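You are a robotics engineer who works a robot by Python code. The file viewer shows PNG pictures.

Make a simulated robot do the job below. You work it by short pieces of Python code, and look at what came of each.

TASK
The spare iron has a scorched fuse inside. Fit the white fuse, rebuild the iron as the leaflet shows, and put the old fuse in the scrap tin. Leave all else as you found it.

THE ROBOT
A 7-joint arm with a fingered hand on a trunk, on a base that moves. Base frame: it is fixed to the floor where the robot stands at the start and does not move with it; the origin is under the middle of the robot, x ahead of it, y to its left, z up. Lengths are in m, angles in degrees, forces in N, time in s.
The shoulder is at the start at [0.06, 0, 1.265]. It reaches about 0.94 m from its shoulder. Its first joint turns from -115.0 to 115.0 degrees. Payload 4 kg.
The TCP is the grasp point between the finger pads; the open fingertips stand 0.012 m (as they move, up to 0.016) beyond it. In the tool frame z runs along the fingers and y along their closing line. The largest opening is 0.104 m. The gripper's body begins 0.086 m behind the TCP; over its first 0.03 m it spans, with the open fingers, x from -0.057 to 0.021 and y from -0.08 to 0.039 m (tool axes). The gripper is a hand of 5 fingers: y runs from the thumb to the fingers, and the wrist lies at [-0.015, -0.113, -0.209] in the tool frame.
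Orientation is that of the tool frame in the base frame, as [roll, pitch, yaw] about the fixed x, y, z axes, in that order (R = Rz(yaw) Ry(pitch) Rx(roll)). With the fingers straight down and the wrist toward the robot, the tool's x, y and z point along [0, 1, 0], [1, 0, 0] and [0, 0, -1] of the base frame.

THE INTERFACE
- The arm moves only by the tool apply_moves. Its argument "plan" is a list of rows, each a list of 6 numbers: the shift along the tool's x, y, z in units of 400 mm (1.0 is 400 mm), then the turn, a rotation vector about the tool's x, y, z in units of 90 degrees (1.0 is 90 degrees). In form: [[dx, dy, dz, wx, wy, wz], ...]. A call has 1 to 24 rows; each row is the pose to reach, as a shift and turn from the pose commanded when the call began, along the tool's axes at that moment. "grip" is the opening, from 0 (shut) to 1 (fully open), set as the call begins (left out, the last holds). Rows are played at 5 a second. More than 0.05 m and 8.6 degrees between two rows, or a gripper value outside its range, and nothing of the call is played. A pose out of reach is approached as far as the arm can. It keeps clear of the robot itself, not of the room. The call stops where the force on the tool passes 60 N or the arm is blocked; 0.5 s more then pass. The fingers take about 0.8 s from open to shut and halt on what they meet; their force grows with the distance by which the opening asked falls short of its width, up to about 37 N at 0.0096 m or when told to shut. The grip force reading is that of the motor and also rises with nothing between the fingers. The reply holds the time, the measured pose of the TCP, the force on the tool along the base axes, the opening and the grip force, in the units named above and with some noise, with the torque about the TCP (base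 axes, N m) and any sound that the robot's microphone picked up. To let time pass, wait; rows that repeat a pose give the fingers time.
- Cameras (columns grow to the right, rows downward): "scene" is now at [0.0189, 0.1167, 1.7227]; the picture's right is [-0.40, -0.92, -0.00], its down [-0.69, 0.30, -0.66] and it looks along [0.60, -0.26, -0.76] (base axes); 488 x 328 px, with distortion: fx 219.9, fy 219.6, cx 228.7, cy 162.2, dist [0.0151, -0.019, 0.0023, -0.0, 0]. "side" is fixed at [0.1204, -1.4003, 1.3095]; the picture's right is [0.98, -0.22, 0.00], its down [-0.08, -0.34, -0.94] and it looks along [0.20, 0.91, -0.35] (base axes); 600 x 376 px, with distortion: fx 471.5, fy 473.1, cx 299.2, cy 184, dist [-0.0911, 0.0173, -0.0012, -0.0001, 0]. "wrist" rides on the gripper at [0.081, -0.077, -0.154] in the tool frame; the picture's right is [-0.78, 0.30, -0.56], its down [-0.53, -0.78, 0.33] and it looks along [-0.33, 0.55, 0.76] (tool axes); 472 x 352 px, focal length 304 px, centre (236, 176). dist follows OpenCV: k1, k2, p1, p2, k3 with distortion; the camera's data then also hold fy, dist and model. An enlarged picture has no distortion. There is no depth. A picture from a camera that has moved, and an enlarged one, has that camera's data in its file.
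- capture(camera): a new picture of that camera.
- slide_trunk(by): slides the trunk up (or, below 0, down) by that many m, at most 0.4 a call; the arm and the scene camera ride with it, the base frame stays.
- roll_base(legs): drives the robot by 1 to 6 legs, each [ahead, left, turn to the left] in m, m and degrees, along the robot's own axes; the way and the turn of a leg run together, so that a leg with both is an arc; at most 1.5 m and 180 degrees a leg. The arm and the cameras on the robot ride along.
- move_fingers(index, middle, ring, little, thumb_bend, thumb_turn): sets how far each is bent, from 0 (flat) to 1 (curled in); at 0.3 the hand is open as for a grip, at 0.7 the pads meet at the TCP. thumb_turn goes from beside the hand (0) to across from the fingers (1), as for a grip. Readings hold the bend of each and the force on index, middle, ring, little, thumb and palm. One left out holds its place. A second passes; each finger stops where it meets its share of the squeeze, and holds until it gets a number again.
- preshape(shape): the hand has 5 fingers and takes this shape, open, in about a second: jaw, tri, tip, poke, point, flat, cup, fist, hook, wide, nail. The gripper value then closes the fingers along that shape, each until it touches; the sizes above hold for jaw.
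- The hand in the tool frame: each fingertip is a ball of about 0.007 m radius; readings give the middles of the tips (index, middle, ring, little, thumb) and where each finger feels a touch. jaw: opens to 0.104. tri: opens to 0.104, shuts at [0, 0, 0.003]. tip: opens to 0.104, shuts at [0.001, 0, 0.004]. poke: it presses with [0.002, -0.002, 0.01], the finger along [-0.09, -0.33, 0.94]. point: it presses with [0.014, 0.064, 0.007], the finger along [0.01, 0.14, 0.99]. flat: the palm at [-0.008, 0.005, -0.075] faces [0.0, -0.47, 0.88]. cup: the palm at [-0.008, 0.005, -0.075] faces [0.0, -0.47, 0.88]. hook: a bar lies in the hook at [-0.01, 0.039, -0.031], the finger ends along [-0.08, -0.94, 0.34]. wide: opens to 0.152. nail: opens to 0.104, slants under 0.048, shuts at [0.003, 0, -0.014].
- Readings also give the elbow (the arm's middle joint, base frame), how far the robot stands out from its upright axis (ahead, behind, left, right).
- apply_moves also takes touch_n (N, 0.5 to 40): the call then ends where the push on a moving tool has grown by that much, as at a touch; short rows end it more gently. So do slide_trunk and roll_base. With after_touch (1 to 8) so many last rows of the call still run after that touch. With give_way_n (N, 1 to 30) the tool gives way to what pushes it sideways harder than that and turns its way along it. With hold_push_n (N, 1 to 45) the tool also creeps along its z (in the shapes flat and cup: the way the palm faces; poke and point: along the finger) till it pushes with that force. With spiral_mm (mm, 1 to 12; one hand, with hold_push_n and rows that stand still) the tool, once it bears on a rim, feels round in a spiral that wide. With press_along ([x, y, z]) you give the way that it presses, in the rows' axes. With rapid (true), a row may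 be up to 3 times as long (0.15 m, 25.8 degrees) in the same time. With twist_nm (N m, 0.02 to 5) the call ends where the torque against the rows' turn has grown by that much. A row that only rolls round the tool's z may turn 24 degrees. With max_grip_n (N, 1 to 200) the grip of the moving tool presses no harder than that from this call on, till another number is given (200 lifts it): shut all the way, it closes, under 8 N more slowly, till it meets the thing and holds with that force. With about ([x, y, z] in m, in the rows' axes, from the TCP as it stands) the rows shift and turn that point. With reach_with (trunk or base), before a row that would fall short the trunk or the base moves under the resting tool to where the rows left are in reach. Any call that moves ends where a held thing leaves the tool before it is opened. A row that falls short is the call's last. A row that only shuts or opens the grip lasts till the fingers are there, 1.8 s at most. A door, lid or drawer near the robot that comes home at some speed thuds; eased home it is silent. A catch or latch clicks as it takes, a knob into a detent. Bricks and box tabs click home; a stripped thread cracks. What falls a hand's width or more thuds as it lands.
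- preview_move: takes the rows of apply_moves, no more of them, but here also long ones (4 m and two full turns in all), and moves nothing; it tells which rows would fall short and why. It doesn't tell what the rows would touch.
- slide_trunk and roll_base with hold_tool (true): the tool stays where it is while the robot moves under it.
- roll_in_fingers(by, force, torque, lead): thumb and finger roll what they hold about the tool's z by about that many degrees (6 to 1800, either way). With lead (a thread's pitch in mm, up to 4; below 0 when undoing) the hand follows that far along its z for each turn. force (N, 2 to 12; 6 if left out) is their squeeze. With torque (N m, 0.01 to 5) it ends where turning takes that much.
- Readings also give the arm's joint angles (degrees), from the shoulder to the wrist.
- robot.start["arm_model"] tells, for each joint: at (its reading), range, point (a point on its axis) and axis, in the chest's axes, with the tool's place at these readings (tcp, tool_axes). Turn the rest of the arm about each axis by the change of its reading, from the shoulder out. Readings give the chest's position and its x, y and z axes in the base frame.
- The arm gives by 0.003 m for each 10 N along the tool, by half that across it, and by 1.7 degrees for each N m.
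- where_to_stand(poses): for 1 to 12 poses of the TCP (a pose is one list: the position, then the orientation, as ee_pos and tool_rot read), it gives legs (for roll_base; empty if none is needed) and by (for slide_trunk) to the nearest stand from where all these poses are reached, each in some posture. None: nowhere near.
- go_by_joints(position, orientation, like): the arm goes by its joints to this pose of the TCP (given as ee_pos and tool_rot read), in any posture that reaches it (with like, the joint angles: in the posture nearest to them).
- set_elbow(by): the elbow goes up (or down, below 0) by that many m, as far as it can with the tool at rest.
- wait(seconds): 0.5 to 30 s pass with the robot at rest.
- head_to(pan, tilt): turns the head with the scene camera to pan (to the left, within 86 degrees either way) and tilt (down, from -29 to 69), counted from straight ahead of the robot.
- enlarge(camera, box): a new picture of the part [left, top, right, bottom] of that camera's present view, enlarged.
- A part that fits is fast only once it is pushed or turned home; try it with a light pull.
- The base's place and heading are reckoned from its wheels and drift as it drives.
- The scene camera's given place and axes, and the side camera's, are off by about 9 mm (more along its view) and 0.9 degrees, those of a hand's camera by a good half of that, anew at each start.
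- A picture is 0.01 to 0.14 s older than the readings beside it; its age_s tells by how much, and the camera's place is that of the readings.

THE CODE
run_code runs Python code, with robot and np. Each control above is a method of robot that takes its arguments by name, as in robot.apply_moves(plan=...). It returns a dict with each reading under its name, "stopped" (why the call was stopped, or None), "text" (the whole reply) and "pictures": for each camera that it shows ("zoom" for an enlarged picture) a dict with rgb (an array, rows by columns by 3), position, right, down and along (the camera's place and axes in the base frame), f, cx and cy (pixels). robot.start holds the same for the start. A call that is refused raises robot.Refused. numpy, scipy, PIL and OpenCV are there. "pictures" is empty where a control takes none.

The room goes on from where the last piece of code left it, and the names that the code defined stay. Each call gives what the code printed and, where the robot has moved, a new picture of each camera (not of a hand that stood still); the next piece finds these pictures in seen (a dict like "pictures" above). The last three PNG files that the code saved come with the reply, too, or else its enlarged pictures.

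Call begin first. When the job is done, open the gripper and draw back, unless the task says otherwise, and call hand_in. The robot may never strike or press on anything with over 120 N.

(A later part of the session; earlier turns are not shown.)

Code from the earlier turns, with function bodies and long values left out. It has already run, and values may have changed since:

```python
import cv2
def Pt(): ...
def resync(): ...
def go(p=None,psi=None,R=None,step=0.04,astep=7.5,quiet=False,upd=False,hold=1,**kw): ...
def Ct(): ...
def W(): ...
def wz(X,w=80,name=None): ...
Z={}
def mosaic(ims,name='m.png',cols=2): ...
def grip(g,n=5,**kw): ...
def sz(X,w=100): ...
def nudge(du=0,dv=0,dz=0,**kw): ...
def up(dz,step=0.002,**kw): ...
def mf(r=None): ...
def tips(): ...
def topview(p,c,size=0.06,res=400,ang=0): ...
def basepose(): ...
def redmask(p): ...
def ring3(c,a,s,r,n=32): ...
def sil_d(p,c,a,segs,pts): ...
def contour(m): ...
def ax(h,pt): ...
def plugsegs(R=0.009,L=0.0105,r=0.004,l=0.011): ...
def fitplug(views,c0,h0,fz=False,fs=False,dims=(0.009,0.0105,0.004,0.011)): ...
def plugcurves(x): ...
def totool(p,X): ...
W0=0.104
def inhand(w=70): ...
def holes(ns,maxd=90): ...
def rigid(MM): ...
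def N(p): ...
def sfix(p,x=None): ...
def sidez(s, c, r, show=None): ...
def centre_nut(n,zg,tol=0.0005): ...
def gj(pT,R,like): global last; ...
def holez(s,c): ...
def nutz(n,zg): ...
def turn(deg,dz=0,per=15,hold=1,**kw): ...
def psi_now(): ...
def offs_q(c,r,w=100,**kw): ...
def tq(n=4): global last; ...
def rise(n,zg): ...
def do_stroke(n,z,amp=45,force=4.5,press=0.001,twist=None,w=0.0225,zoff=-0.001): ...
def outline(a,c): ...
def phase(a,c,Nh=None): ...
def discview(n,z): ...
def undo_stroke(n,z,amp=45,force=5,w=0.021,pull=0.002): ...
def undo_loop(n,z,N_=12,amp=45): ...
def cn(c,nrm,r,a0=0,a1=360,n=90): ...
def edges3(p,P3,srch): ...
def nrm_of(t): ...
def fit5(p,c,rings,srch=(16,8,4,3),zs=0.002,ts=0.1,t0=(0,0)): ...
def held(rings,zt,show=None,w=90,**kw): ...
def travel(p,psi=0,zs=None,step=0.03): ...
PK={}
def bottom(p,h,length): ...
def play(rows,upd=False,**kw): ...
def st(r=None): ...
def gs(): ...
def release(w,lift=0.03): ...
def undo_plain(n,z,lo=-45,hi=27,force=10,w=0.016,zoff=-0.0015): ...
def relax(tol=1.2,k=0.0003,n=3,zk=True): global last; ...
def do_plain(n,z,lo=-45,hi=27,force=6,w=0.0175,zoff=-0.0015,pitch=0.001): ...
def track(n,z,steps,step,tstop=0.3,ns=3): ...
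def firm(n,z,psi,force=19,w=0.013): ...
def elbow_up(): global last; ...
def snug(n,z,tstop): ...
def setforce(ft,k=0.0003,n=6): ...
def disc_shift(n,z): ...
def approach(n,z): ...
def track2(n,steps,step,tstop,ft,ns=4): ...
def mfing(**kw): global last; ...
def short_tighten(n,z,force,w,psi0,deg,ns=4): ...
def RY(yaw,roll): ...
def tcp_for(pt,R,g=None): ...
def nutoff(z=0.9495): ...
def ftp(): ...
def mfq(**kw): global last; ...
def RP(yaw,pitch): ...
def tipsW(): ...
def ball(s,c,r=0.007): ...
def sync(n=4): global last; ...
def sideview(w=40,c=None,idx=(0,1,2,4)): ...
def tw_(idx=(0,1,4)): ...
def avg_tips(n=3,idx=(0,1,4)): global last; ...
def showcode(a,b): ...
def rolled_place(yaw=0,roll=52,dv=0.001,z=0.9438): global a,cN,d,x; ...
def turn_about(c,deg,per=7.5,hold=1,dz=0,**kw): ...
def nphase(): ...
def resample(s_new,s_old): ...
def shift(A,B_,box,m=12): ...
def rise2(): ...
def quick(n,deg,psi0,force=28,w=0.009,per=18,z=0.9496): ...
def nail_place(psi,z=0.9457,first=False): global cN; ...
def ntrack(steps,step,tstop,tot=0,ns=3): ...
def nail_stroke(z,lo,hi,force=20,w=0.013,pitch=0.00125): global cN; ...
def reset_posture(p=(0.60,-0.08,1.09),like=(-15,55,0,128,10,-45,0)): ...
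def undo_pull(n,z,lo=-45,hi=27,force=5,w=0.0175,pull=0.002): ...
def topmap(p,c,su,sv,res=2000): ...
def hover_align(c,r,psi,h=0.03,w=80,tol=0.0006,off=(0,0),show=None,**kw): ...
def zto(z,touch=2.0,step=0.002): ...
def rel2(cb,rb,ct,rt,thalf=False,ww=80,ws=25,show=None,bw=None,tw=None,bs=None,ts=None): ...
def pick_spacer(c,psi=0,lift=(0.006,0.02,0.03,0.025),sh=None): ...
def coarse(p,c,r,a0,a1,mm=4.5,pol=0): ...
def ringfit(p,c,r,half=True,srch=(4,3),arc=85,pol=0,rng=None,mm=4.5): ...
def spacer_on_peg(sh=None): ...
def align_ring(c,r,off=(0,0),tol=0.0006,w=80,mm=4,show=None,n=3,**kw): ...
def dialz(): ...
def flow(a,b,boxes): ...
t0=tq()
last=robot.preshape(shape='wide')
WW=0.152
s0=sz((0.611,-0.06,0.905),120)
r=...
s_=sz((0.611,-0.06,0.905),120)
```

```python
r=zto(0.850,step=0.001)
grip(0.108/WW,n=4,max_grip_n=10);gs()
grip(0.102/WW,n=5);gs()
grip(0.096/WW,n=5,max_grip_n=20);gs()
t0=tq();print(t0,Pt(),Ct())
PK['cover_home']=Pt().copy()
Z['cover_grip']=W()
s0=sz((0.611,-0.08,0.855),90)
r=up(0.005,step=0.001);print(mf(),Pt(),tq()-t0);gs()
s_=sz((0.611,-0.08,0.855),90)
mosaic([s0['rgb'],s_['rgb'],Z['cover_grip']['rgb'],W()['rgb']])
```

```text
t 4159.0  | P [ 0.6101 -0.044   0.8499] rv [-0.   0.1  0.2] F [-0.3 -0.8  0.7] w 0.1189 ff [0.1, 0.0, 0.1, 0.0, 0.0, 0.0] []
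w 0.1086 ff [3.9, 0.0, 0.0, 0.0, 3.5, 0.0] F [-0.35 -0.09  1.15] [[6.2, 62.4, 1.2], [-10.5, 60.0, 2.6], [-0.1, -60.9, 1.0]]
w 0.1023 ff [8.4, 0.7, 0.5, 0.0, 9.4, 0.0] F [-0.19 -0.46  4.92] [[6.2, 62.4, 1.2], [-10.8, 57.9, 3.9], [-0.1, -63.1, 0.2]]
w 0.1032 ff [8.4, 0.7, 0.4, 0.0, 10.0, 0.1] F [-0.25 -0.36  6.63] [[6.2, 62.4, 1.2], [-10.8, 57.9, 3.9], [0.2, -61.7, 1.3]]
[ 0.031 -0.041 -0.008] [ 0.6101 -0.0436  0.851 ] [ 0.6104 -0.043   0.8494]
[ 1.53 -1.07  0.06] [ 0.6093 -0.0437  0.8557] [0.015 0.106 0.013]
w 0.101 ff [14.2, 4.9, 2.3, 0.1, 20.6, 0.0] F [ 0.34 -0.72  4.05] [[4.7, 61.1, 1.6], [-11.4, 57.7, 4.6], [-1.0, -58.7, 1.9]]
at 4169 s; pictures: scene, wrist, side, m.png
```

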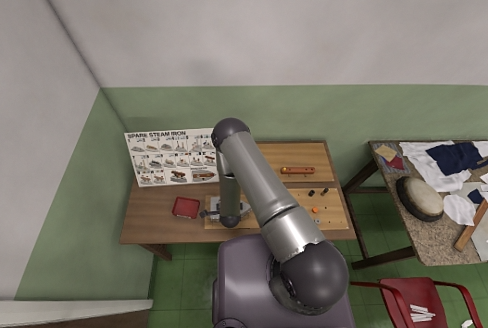

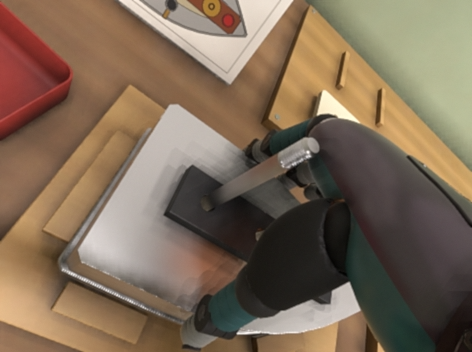

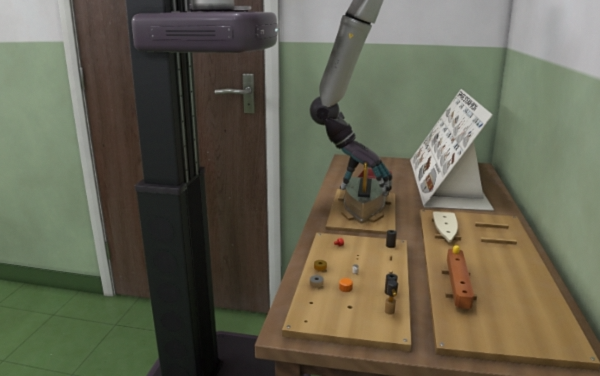

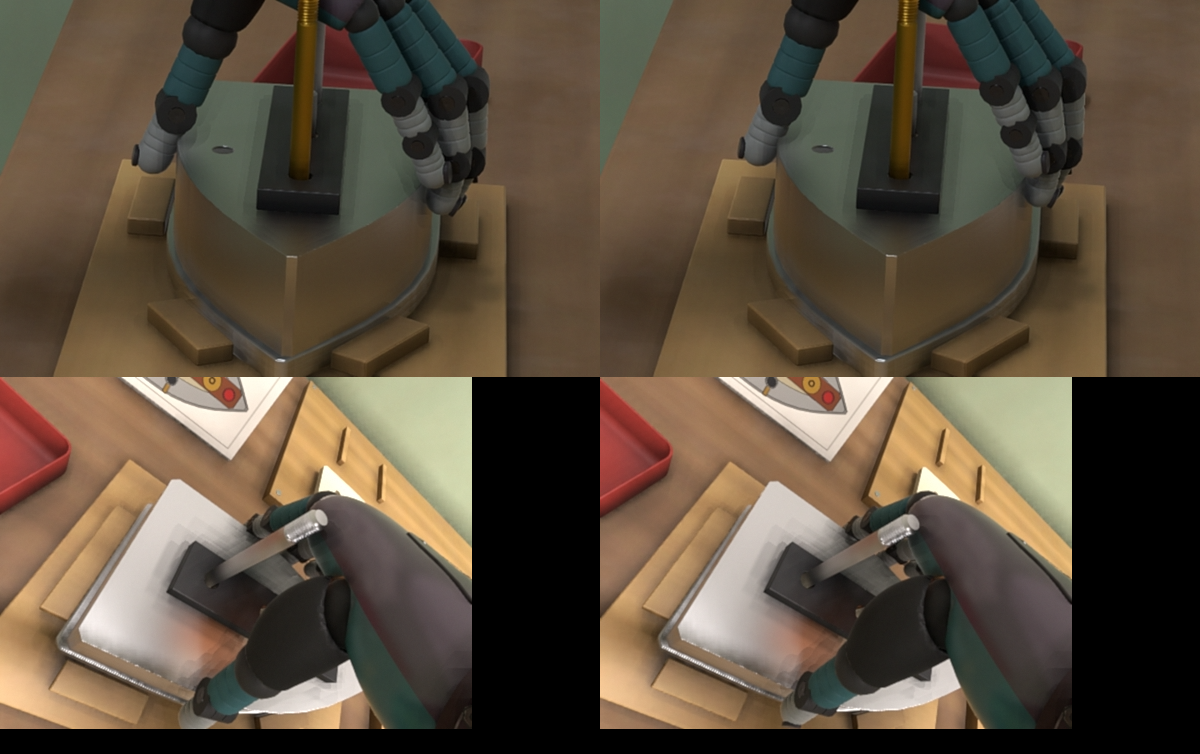

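```python
BXC=[(280,240,305,275),(250,175,350,222),(210,138,240,160),(255,345,320,372)]
for k in range(4):
    r=up(0.002,step=0.001);s_=sz((0.611,-0.08,0.855),90)
    print(k,Pt(),mf(),last['finger forces'],tips(),[shift(s0['rgb'],s_['rgb'],b,m=20)[:2] for b in BXC[:3]])
    if last['finger forces'][4]<8: break
mosaic([s0['rgb'],s_['rgb'],Z['cover_grip']['rgb'],W()['rgb']])
```

```text
0 [ 0.6083 -0.0426  0.8579] [ 0.77 -0.07  0.13] [13.9, 5.2, 2.4, 0.1, 20.1, 0.0] [[5.8, 61.3, 1.9], [-11.4, 57.7, 4.6], [-1.2, -58.1, 2.0]] [(np.float64(-0.51), np.float64(-1.03)), (np.float64(-0.29), np.float64(-0.87)), (np.float64(-0.19), np.float64(-0.77))]
1 [ 0.6094 -0.0433  0.858 ] [0.9  0.07 0.1 ] [13.4, 4.9, 2.5, 0.0, 19.7, 0.0] [[5.6, 60.0, 1.3], [-11.1, 56.9, 3.9], [-1.2, -58.1, 2.0]] [(np.float64(-0.53), np.float64(-1.03)), (np.float64(-0.29), np.float64(-0.88)), (np.float64(-0.21), np.float64(-0.77))]
2 [ 0.6101 -0.0443  0.8593] [ 1.01 -0.32 -1.2 ] [11.4, 5.3, 1.8, 0.1, 17.2, 0.0] [[5.8, 59.6, 2.5], [-11.1, 56.9, 3.9], [-1.2, -58.1, 2.0]] [(np.float64(-2.27), np.float64(-2.03)), (np.float64(-1.48), np.float64(-1.8)), (np.float64(0.21), np.float64(-1.41))]
3 [ 0.6096 -0.0448  0.8621] [ 1.57  0.1  -1.12] [10.6, 5.2, 1.6, 0.0, 15.8, 0.0] [[5.4, 58.4, 2.7], [-11.1, 56.9, 3.9], [-1.4, -56.8, 2.3]] [(np.float64(-4.41), np.float64(-5.05)), (np.float64(-2.98), np.float64(-4.65)), (np.float64(-0.23), np.float64(-2.7))]
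at 4175 s; pictures: scene, wrist, side, m.png
```

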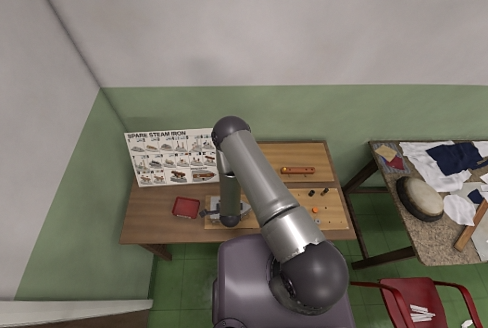

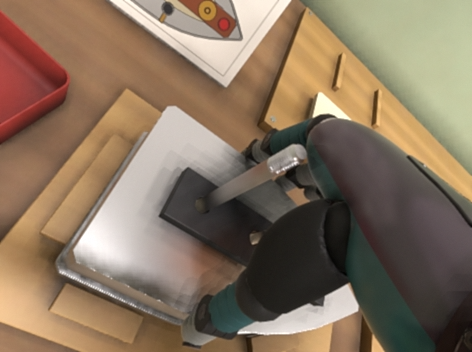

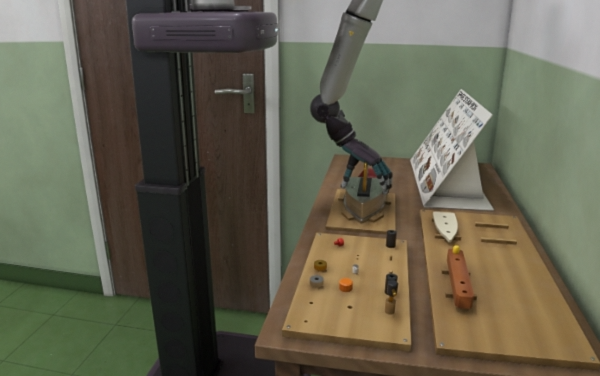

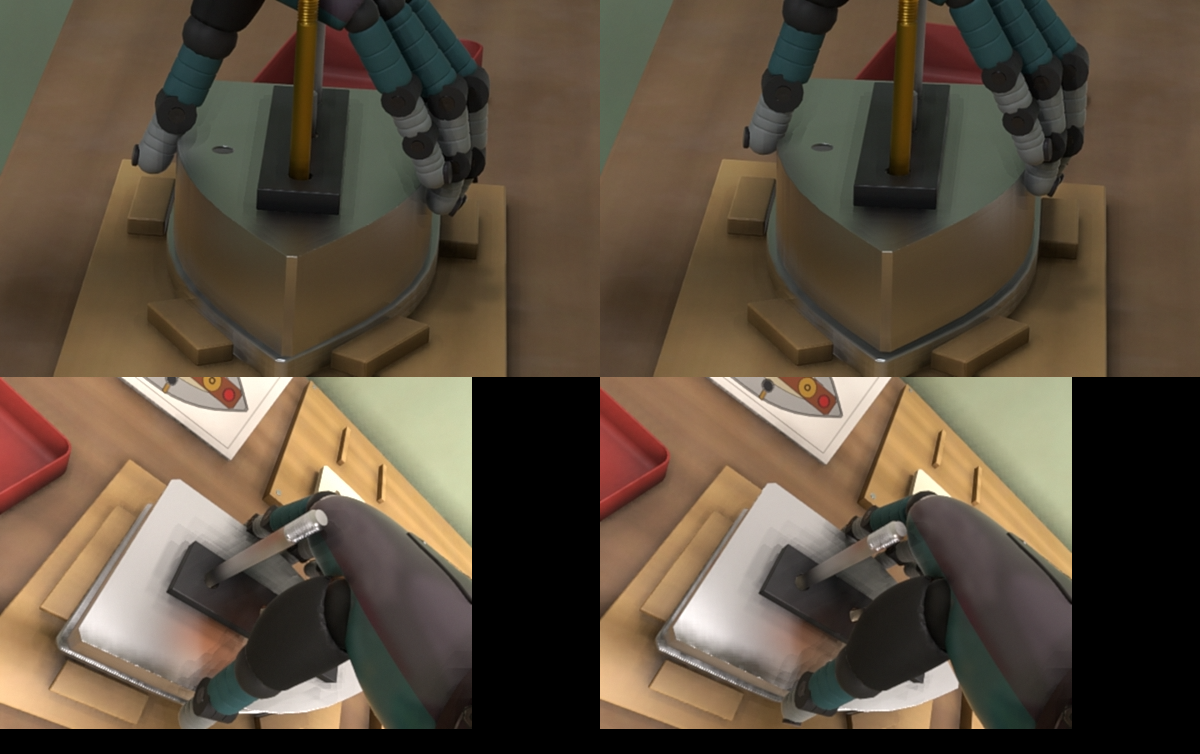

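```python
BXC=[(280,240,305,275),(250,175,350,222),(210,138,240,160),(345,78,440,100),(180,72,240,95)]
def cs(): 
    global s_
    s_=sz((0.611,-0.08,0.855),90);return [tuple(float(x) for x in shift(s0['rgb'],s_['rgb'],b,m=24)[:2]) for b in (BXC[0],BXC[1],BXC[2],BXC[4])]
print(cs())
last=robot.wait(seconds=3);print(mf(),last['finger forces'],tips(),cs())
r=up(0.003,step=0.001);print(Pt(),mf(),last['finger forces'],tips(),cs())
last=robot.wait(seconds=3);print(mf(),last['finger forces'],tips(),cs())
z1=sz((0.555,-0.045,0.86),25);z2=sz((0.665,-0.055,0.86),25)
mosaic([s_['rgb'],W()['rgb'],z1['rgb'],z2['rgb']])
```

```text
[(-4.42, -5.05), (-2.98, -4.65), (-0.21, -2.71), (3.77, -23.42)]
[ 2.09  0.46 -0.77] [9.0, 5.1, 1.7, 0.2, 12.8, 0.0] [[6.6, 59.4, 2.7], [-11.1, 56.9, 3.9], [-1.4, -56.8, 2.3]] [(-5.04, -5.59), (-3.41, -5.09), (-0.14, -2.94), (5.97, -21.37)]
[ 0.6107 -0.0443  0.8665] [ 3.72 -0.51  2.03] [5.0, 1.8, 0.0, 0.0, 4.3, 0.0] [[5.7, 58.0, 3.7], [-10.9, 56.7, 4.0], [-1.4, -56.8, 2.3]] [(-5.07, -6.64), (-3.72, -6.36), (-0.63, -3.16), (1.01, -23.26)]
[ 4.3  -0.59  3.54] [4.7, 1.9, 0.1, 0.0, 4.9, 0.1] [[5.7, 58.0, 3.7], [-10.9, 56.7, 4.0], [-1.4, -56.8, 2.3]] [(-5.17, -6.62), (-3.76, -6.34), (-0.7, -3.15), (4.97, -23.35)]
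at 4182 s; pictures: scene, wrist, side, m.png
```

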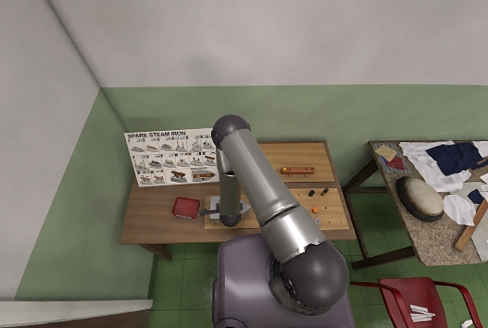

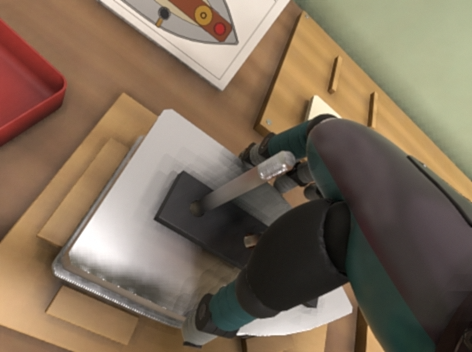

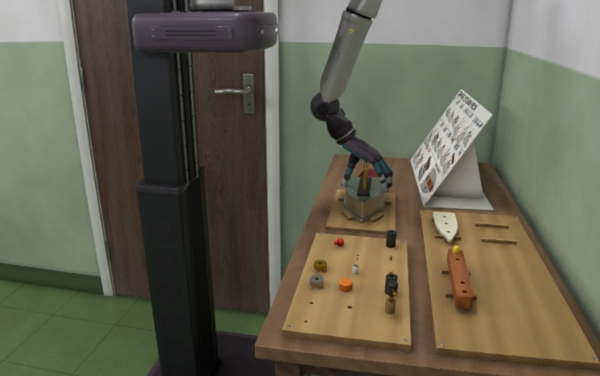

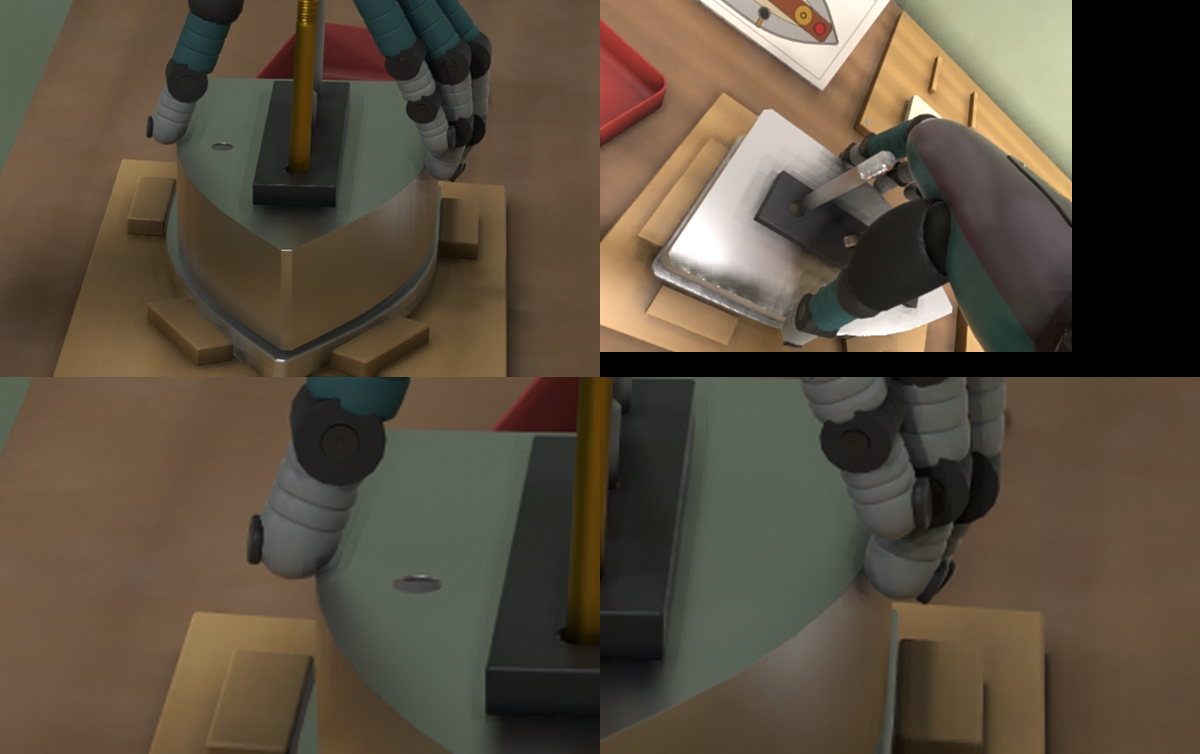

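```python
grip(0.104/WW,n=4);print(mf(),last['finger forces'],cs(),last.get('heard'))
grip(0.118/WW,n=4);print(mf(),last['finger forces'],cs(),last.get('heard'))
print(shift(s0['rgb'],s_['rgb'],(290,30,320,70)),shift(s0['rgb'],s_['rgb'],(265,352,310,372)))
mosaic([s0['rgb'],s_['rgb']])
```

```text
[0.49 0.09 0.45] [0.0, 0.0, 0.1, 0.1, 0.0, 0.1] [(-3.53, -1.84), (-2.03, -1.51), (-0.6, -1.58), (-4.84, -19.61)] None
[0.02 0.01 0.13] [0.0, 0.0, 0.0, 0.1, 0.0, 0.0] [(-3.53, -1.85), (-2.04, -1.52), (-0.64, -1.57), (-5.01, 13.33)] None
(np.float64(-0.92), np.float64(1.06), 0.96) (np.float64(-0.13), np.float64(-0.04), 0.98)
at 4188 s; pictures: scene, wrist, side, m.png
```

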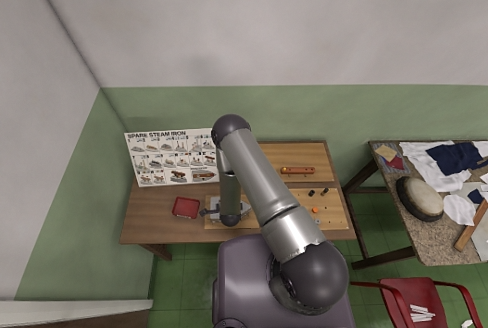

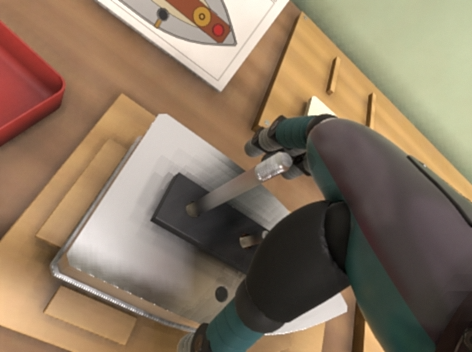

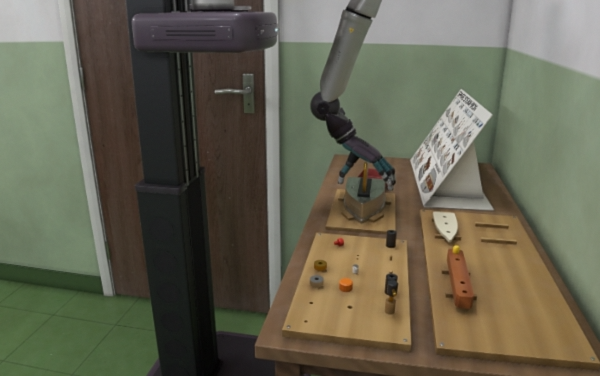

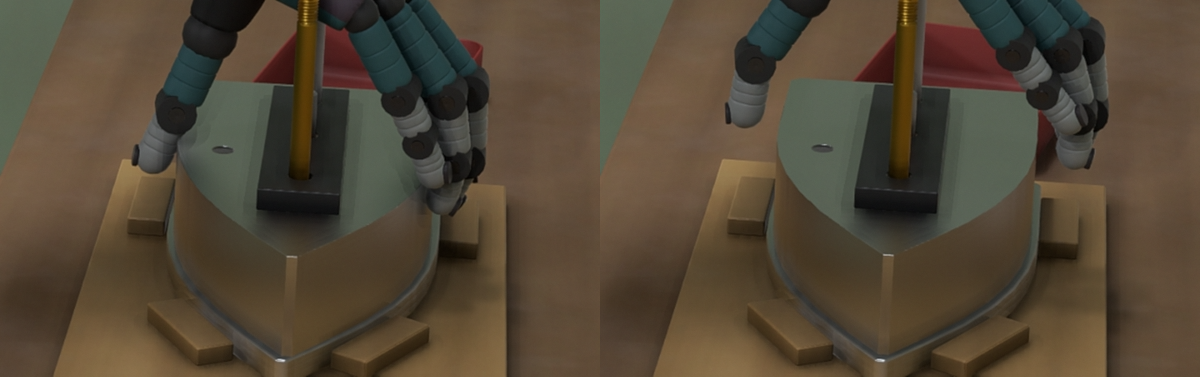

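```python
sync(2)
up(0.03,step=0.003,touch_n=3);up(0.06,step=0.008);go((0.6103,-0.043,1.0),0,quiet=True)
print(last['text'][:1500])
ims=[]
for w in (0.15,0.135,0.122,0.113,0.106,0.098):
    grip(w/WW,n=5);print(w,(np.array(last['fingertips'])*1000).round(1).tolist(),last.get('finger bends') or {k:last[k] for k in last if 'bend' in k})
    ims.append(cv2.resize(sz((0.611,-0.05,1.03),75)['rgb'],None,fx=0.8,fy=0.8))
mosaic(ims,cols=3)
```

```text
t: 4194.7
ee_pos: [0.5437, -0.2756, 0.9971]
tool_rot: [179.9, -0.1, 66.6]
contact_force: [0.0, 0.8, -0.1]
wrist_torque: [-0.01, -0.02, -0.03]
grip_width: 0.118
grasp_force: 0.0
shape: wide
bend: [0.27, 0.26, 0.25, 0.22, 0.07, 0.97]
finger forces: [0.0, 0.1, 0.1, 0.0, 0.0, 0.0]
fingertips: [[0.0062, 0.0666, -0.0001], [-0.0116, 0.0662, 0.0004], [-0.0277, 0.067, -0.0041], [-0.0424, 0.0631, -0.0231], [-0.0002, -0.0669, -0.0027]]
joint angles: [-23.6, 67.8, 10.3, 124.8, 30.7, -52.7, -2.9]
elbow: [0.5079, -0.2983, 1.5404]
joints allow a turn about the tool's z of: [310.0, -360.0]
trunk travel left (down, up): [-0.991, -0.001]
robot x, y, heading: [0.1317, -0.2745, -22.9]
stands out: [0.462, 0.276, 0.276, 0.276]
chest position: [0.1322, -0.2751, 1.411]
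chest axes: [[0.919, -0.3943, -0.0013], [0.3943, 0.919, -0.0013], [0.0017, 0.0007, 1.0]]
head pan, tilt: [-0.1, 58.0]
0.15 [[5.1, 81.9, -12.9], [-10.9, 82.0, -12.6], [-27.5, 83.4, -16.3], [-44.1, 75.2, -34.7], [0.0, -83.0, -14.4]] {'bend': [0.15, 0.17, 0.13, 0.03, 0.0, 1.0]}
0.135 [[6.9, 74.2, -7.0], [-10.8, 75.6, -6.0], [-28.6, 74.6, -9.9], [-43.4, 67.9, -28.0], [-0.3, -73.8, -6.8]] {'bend': [0.21, 0.21, 0.2, 0.14, 0.0, 1.0]}
0.122 [[6.2, 68.1, -2.4], [-10.9, 67.2, -1.9], [-27.0, 68.4, -5.2], [-43.1, 65.6, -25.0], [-0.4, -67.9, -1.8]] {'bend': [0.26, 0.25, 0.24, 0.19, 0.0, 0.99]}
0.113 [[5.9, 61.9, 0.4], [-11.1, 63.0, 1.4], [-27.4, 64.1, -2.2], [-43.0, 62.0, -22.0], [-0.8, -64.1, -1.2]] {'bend': [0.28, 0.28, 0.27, 0.25, 0.38, 0.97]}
0.106 [[6.6, 59.1, 2.5], [-11.4, 59.7, 3.0], [-27.0, 61.2, 0.3], [-42.3, 58.0, -20.2], [-0.1, -60.9, 1.3]] {'bend': [0.3, 0.29, 0.29, 0.29, 0.33, 0.97]}
0.098 [[5.7, 55.3, 3.8], [-9.9, 55.9, 4.4], [-27.2, 57.3, 0.4], [-43.6, 55.0, -18.0], [0.5, -56.7, 2.6]] {'bend': [0.32, 0.32, 0.32, 0.32, 0.34, 0.97]}
at 4206 s; pictures: scene, wrist, side, m.png
```

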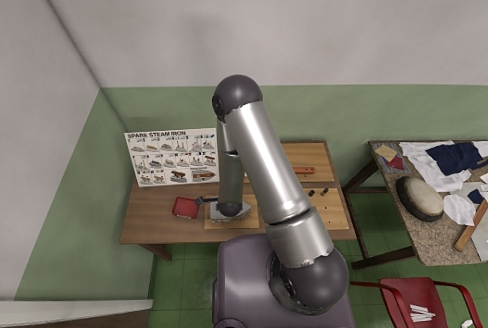

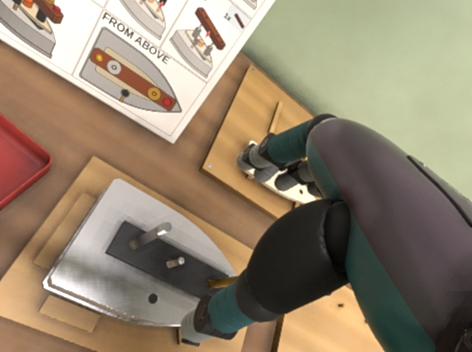

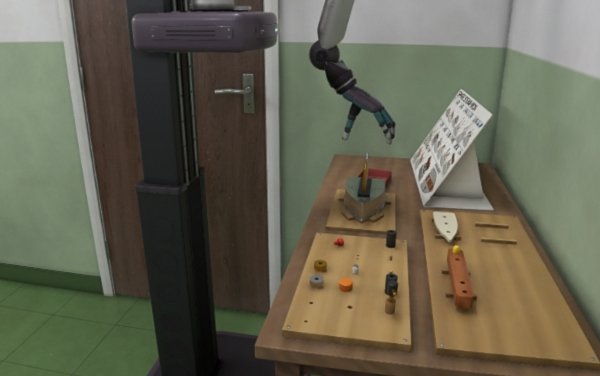

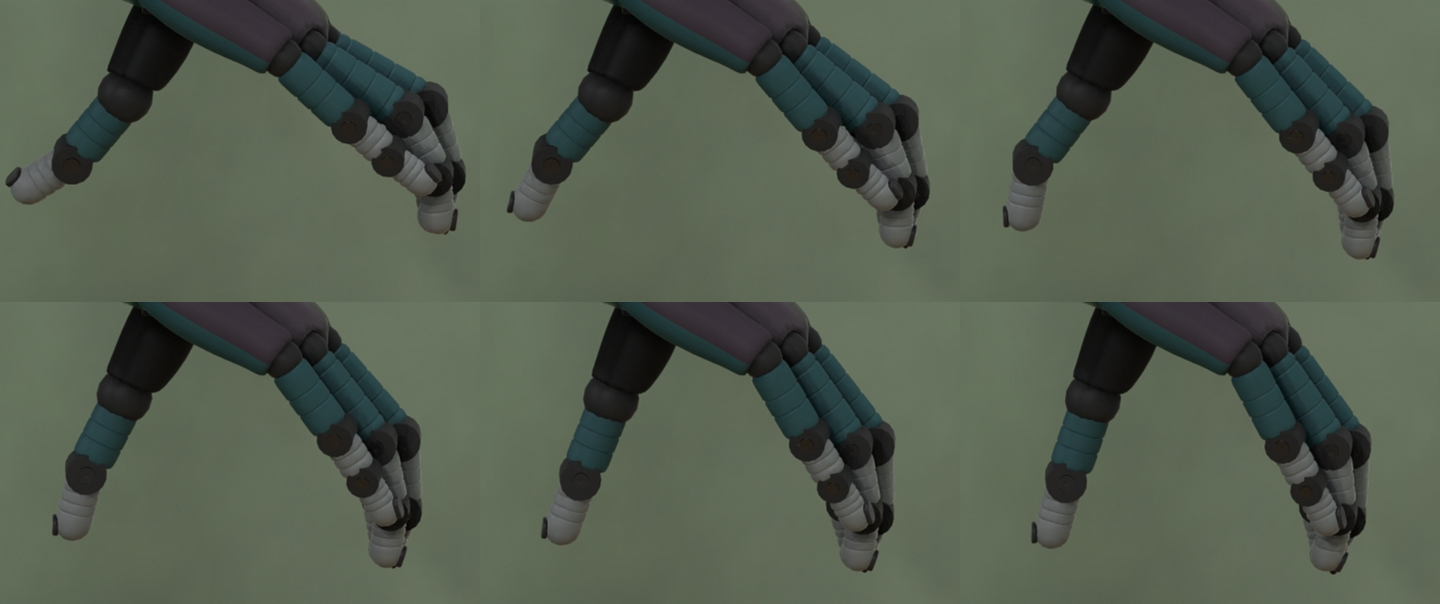

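```python
def mfing(**kw):
    global last
    last=robot.move_fingers(**kw);return last
def alltips(): return (np.array(last['fingertips'])*1000).round(1).tolist()
ims=[]
def look(): ims.append(cv2.resize(sz((0.611,-0.05,1.03),75)['rgb'],None,fx=0.8,fy=0.8))
grip(0.119/WW,n=5);print(alltips(),last['bend']);look()
mfing(index=0.35,middle=0.35,ring=0.35);print(alltips(),last['bend']);look()
for tb_ in (0.0,0.1,0.2,0.28):
    mfing(thumb_bend=tb_);print(tb_,alltips()[4],last['bend']);look()
mosaic(ims,cols=3)
```

```text
[[6.4, 64.6, -1.3], [-11.1, 67.1, -0.7], [-26.2, 67.5, -4.4], [-43.8, 62.2, -22.7], [0.0, -67.0, -2.4]] [0.27, 0.26, 0.25, 0.22, 0.09, 0.97]
[[6.5, 52.6, 4.3], [-11.0, 52.7, 4.2], [-26.8, 52.1, 0.3], [-42.8, 62.6, -23.1], [0.0, -67.0, -2.4]] [0.35, 0.35, 0.35, 0.22, 0.07, 0.97]
0.0 [-2.0, -77.6, -7.8] [0.35, 0.35, 0.35, 0.22, 0.0, 0.97]
0.1 [-1.8, -74.6, -5.8] [0.35, 0.35, 0.35, 0.21, 0.01, 0.97]
0.2 [-1.4, -68.8, -1.9] [0.35, 0.35, 0.35, 0.21, 0.25, 0.97]
0.28 [-0.3, -61.4, 0.7] [0.35, 0.35, 0.35, 0.21, 0.28, 0.97]
at 4211 s; pictures: scene, wrist, side, m.png
```

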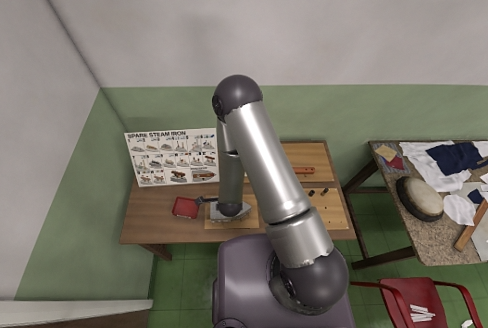

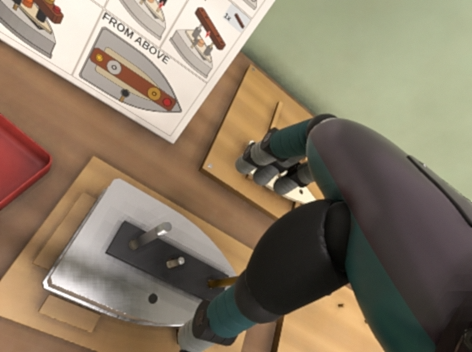

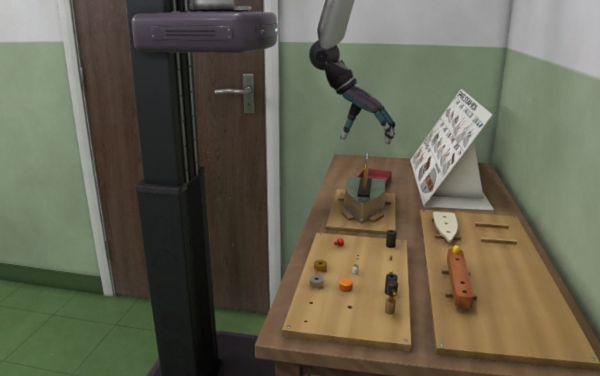

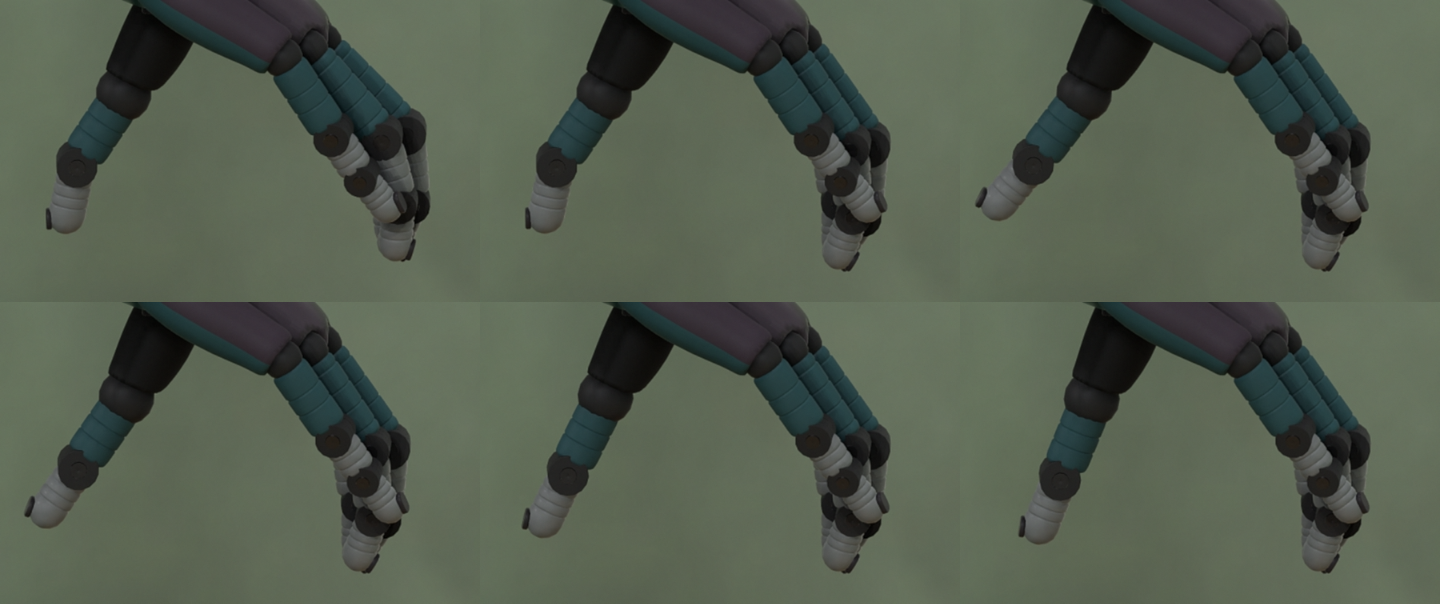

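```python
last=robot.preshape(shape='wide');grip(0.119/WW,n=6,max_grip_n=10);print(alltips(),last['bend'])
RC=RP(0,-6)
go((0.6115,-0.043,0.93),R=RC,upd=True,step=0.012)
go((0.6115,-0.043,0.89),R=RC,upd=True,step=0.008)
r=zto(0.870,step=0.002)
if not r['stopped']: r=zto(0.851,step=0.001)
gs();print([t.round(4) for t in tipsW()])
s0=sz((0.611,-0.08,0.855),90)
z1=sz((0.555,-0.045,0.855),25);z2=sz((0.665,-0.055,0.86),25)
mosaic([s0['rgb'],W()['rgb'],z1['rgb'],z2['rgb']])
```

```text
[[6.0, 65.3, -1.3], [-11.0, 67.0, 0.3], [-27.2, 67.0, -4.6], [-42.9, 64.0, -23.1], [-0.1, -66.5, -3.1]] [0.27, 0.26, 0.25, 0.2, 0.01, 0.98]
t 4216.3  | P [ 0.6094 -0.0414  0.9278] rv [ 0.2 -5.8 -0.4] F [ 0.6 -0.7  0.5] w 0.1209 ff [0.0, 0.0, 0.0, 0.0, 0.0, 0.0] []
t 4217.8  | P [ 0.6105 -0.0403  0.8893] rv [ 0.1 -5.8 -0.3] F [-0.2 -0.5 -0.1] w 0.1209 ff [0.0, 0.0, 0.0, 0.1, 0.0, 0.1] []
t 4220.3  | P [ 0.6094 -0.0411  0.8669] rv [ 0.2 -5.8 -0.3] F [ 0.3 -0.4 -0.7] w 0.1209 ff [0.1, 0.1, 0.0, 0.0, 0.0, 0.0] []
t 4224.5  | P [ 0.6107 -0.0416  0.8506] rv [ 0.2 -5.8 -0.4] F [ 0.4  0.8 -0.4] w 0.1209 ff [0.0, 0.0, 0.0, 0.0, 0.0, 0.0] []
w 0.1209 ff [0.0, 0.0, 0.0, 0.0, 0.0, 0.0] F [ 0.38  0.1  -0.12] [[6.0, 65.3, -1.3], [-11.0, 67.0, 0.3], [-0.1, -66.5, -3.1]]
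[array([ 0.6756, -0.0361,  0.8585]), array([ 0.6773, -0.0531,  0.857 ]), array([ 0.6767, -0.0693,  0.8619]), array([ 0.6717, -0.085 ,  0.8799]), array([ 0.5442, -0.0412,  0.847 ])]
at 4225 s; pictures: scene, wrist, side, m.png
```

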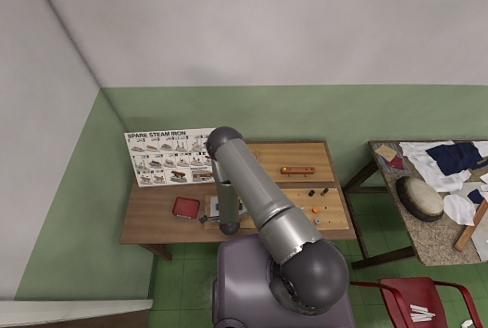

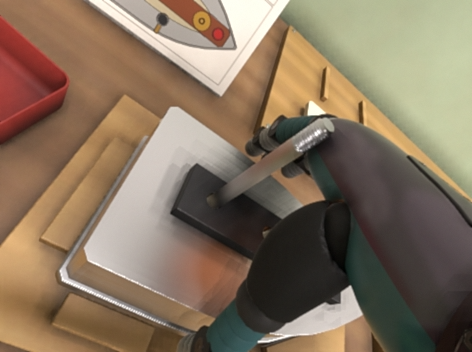

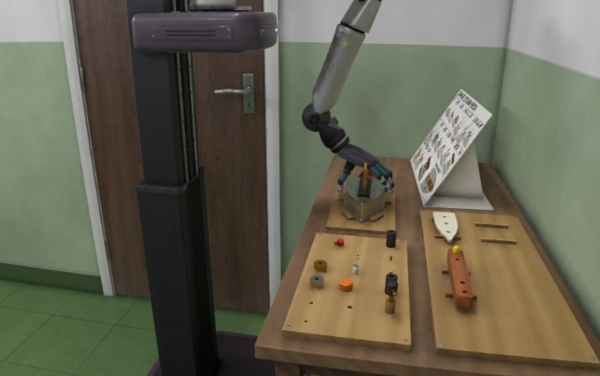

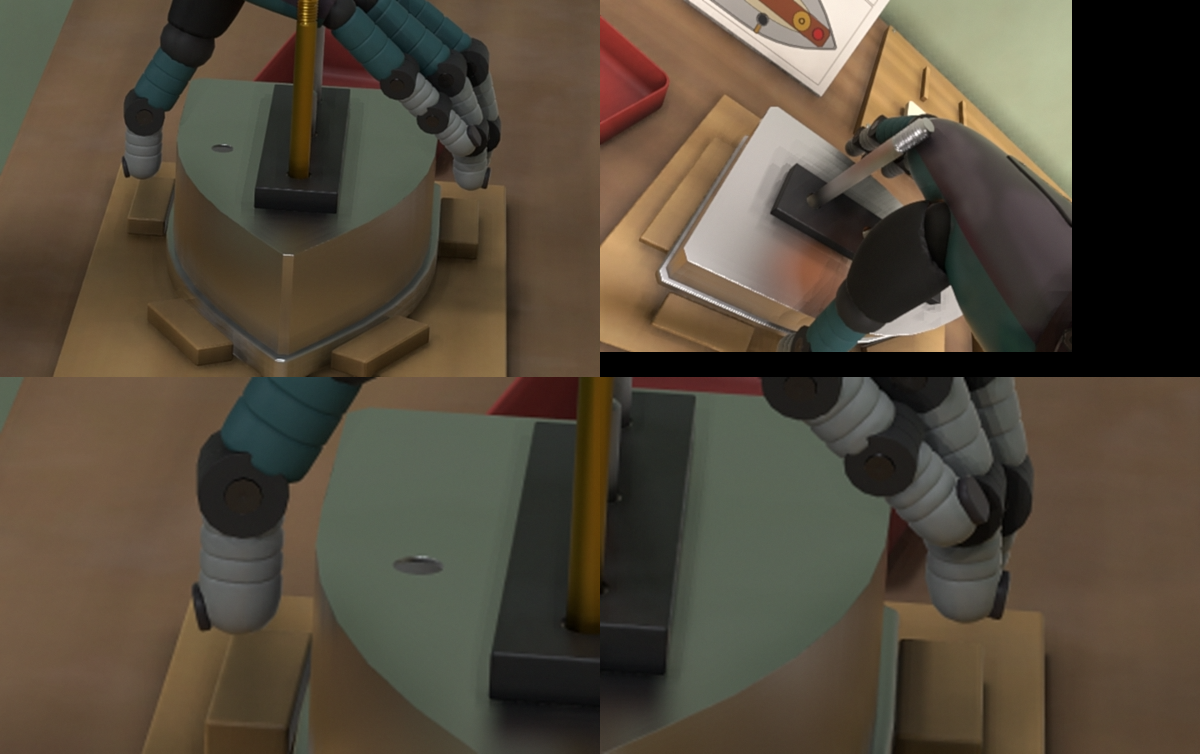

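```python
nudge(0.005,-0.001,0,step=0.001,hold=3);print(mf(),last['finger forces'])
for k in range(4):
    nudge(0.0008,0,0,hold=3);print(mf(),last['finger forces'])
    if last['finger forces'][4]>0.6: break
for b in (0.32,0.335):
    mfing(index=b,middle=b,ring=b);last=robot.wait(seconds=0.5);print(b,mf(),last['finger forces'],alltips(),last['bend'])
print([l for l in last['text'].split('\n') if 'touch' in l],Pt(),Ct())
z1=sz((0.555,-0.045,0.855),25);z2=sz((0.665,-0.055,0.86),25)
mosaic([z1['rgb'],z2['rgb']])
```

```text
[-0.35  0.04  0.  ] [0.0, 0.1, 0.0, 0.0, 0.0, 0.0]
[ 0.19 -0.15  0.01] [0.0, 0.0, 0.0, 0.0, 0.0, 0.1]
[-0.05 -0.11 -0.16] [0.1, 0.0, 0.1, 0.1, 0.0, 0.0]
[-0.43  0.04 -0.12] [0.0, 0.1, 0.0, 0.1, 0.7, 0.0]
0.32 [ 0.39 -0.13 -0.26] [1.6, 0.0, 0.0, 0.0, 0.8, 0.0] [[6.7, 53.7, 4.3], [-11.2, 56.0, 4.2], [-28.1, 57.1, 0.2], [-42.9, 64.0, -23.1], [-0.1, -66.5, -3.1]] [0.34, 0.32, 0.32, 0.2, 0.01, 0.97]
0.335 [-0.42 -0.06  0.46] [1.5, 0.0, 0.1, 0.0, 1.2, 0.0] [[6.4, 54.1, 4.4], [-11.2, 56.0, 4.2], [-28.0, 55.2, -0.2], [-42.9, 64.0, -23.1], [-0.1, -66.5, -3.1]] [0.34, 0.33, 0.33, 0.2, 0.01, 0.97]
['touch: [[0.0066, 0.0468, -0.0067], -, -, -, [0.0001, -0.0585, -0.0079]]'] [ 0.6178 -0.0431  0.8504] [ 0.6186 -0.0433  0.8527]
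at 4233 s; pictures: scene, wrist, side, m.png
```

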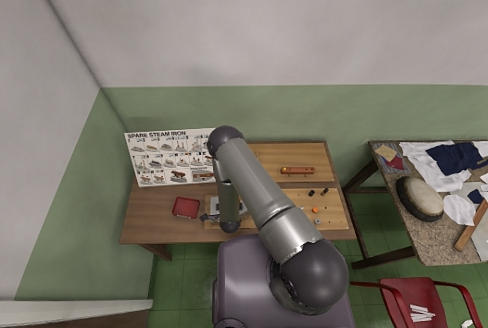

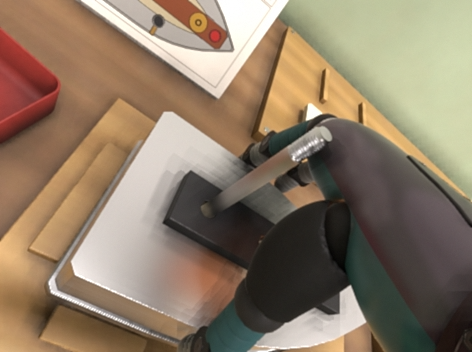

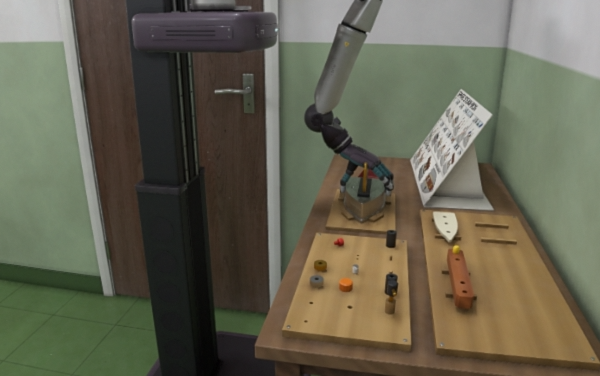

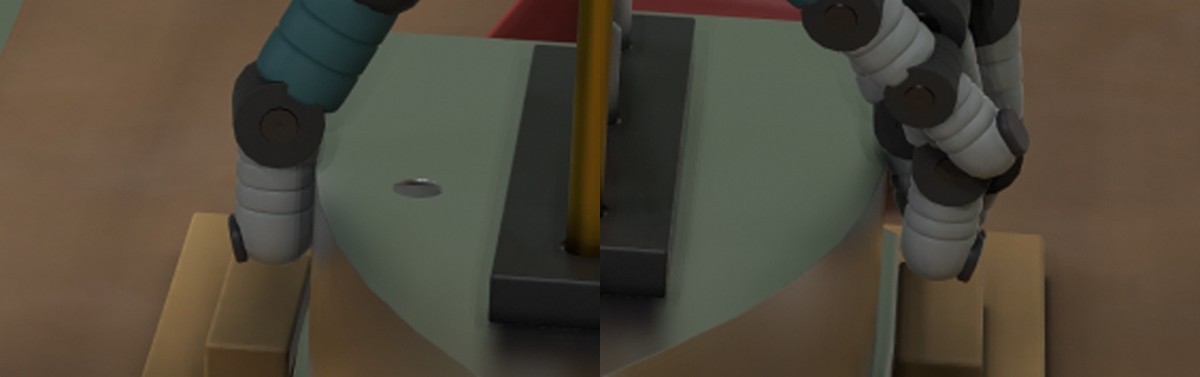

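```python
def touchs(): return [l for l in last['text'].split('\n') if l.startswith('touch')]
for bi,bm,br in ((0.34,0.355,0.365),(0.345,0.37,0.385),(0.35,0.385,0.40)):
    mfing(index=bi,middle=bm,ring=br);last=robot.wait(seconds=0.5);f=mf();print(bi,bm,br,f,last['finger forces'],last['bend'])
    if abs(f[0])>0.7:
        nudge(np.clip(f[0]*0.0004,-0.001,0.001),0,0,hold=3);print('  trim',mf(),last['finger forces'])
    if last['finger forces'][4]>6.5: break
print(alltips(),touchs(),Pt(),Ct())
z1=sz((0.555,-0.045,0.855),25);z2=sz((0.665,-0.055,0.86),25)
mosaic([z1['rgb'],z2['rgb']])
```

```text
0.34 0.355 0.365 [ 0.63 -0.05  0.4 ] [1.7, 0.0, 0.0, 0.1, 1.1, 0.0] [0.35, 0.35, 0.36, 0.2, 0.0, 0.97]
0.345 0.37 0.385 [ 1.28 -0.4   0.71] [0.9, 1.5, 0.0, 0.1, 1.3, 0.1] [0.31, 0.37, 0.38, 0.2, 0.0, 0.97]
  trim [ 1.31 -0.05  0.9 ] [1.1, 1.6, 0.0, 0.1, 1.2, 0.1]
0.35 0.385 0.4 [ 1.23 -0.02  0.48] [0.0, 1.6, 1.7, 0.0, 2.0, 0.0] [0.29, 0.38, 0.4, 0.2, 0.0, 0.97]
  trim [ 1.17 -0.14  1.32] [0.1, 1.6, 1.5, 0.0, 2.0, 0.0]
[[7.5, 60.1, 1.6], [-12.0, 48.9, 3.1], [-28.5, 45.6, 1.3], [-42.9, 64.0, -23.1], [-0.6, -67.4, -3.9]] ['touch: [-, [-0.0109, 0.0431, 0.0028], [-0.026, 0.0403, 0.0009], -, [0.0006, -0.0606, -0.0106]]'] [ 0.6182 -0.0425  0.8502] [ 0.6196 -0.0433  0.8527]
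at 4241 s; pictures: scene, wrist, side, m.png
```

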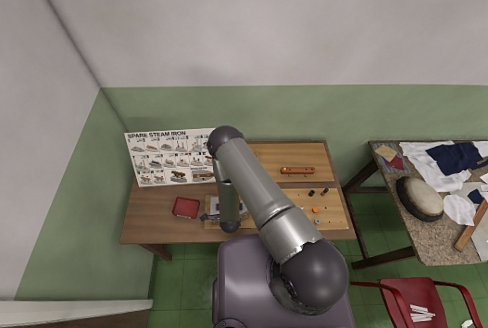

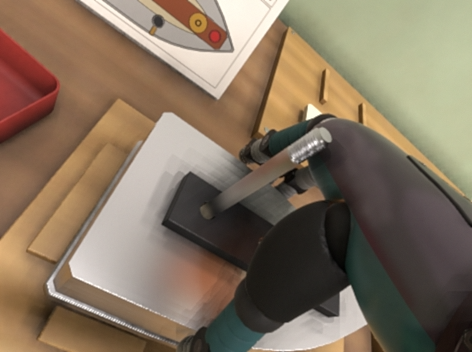

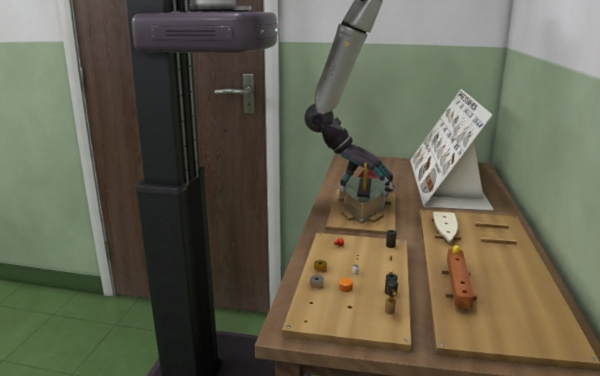

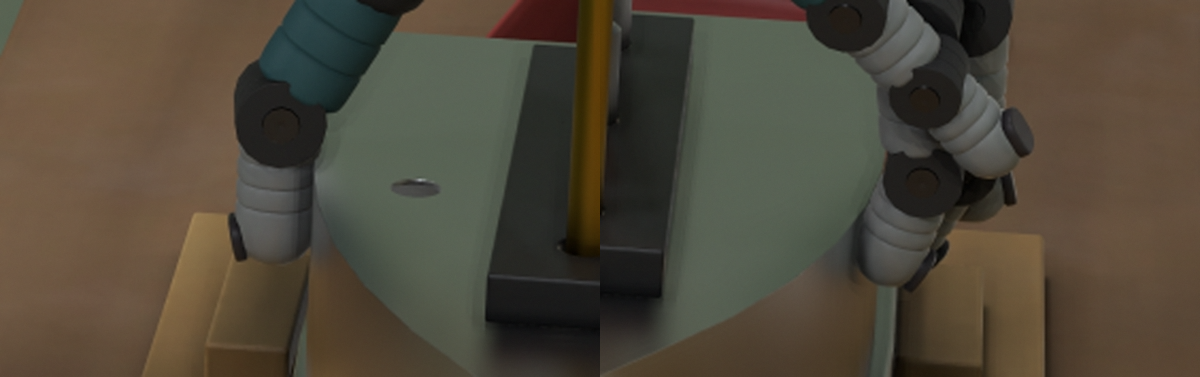

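```python
play([[0]*6]*2,max_grip_n=24);print(mf(),last['finger forces'],last['bend'])
mfing(index=0.36,middle=0.40,ring=0.42);last=robot.wait(seconds=0.5);print(mf(),last['finger forces'],last['bend'])
print(alltips(),touchs(),Pt(),Ct())
z1=sz((0.555,-0.045,0.855),25);z2=sz((0.665,-0.055,0.87),35)
mosaic([z1['rgb'],z2['rgb'],wz((0.665,-0.04,0.865),110)['rgb']])
```

```text
[ 0.16 -0.24  0.47] [0.5, 1.3, 0.2, 0.0, 1.7, 0.0] [0.34, 0.37, 0.39, 0.2, 0.0, 0.97]
[3.69 1.41 0.36] [0.0, 4.7, 4.4, 0.0, 6.0, 0.0] [0.36, 0.4, 0.42, 0.2, 0.0, 0.97]
[[5.4, 51.4, 4.2], [-11.6, 46.0, 3.2], [-28.5, 43.9, 0.6], [-42.9, 64.0, -23.1], [1.0, -68.9, -3.9]] ['touch: [-, [-0.0113, 0.0415, 0.0032], [-0.0276, 0.0392, -0.0011], -, [0.0008, -0.0617, -0.0108]]'] [ 0.6207 -0.0441  0.8498] [ 0.6196 -0.0433  0.8527]
at 4243 s; pictures: scene, wrist, side, m.png
```

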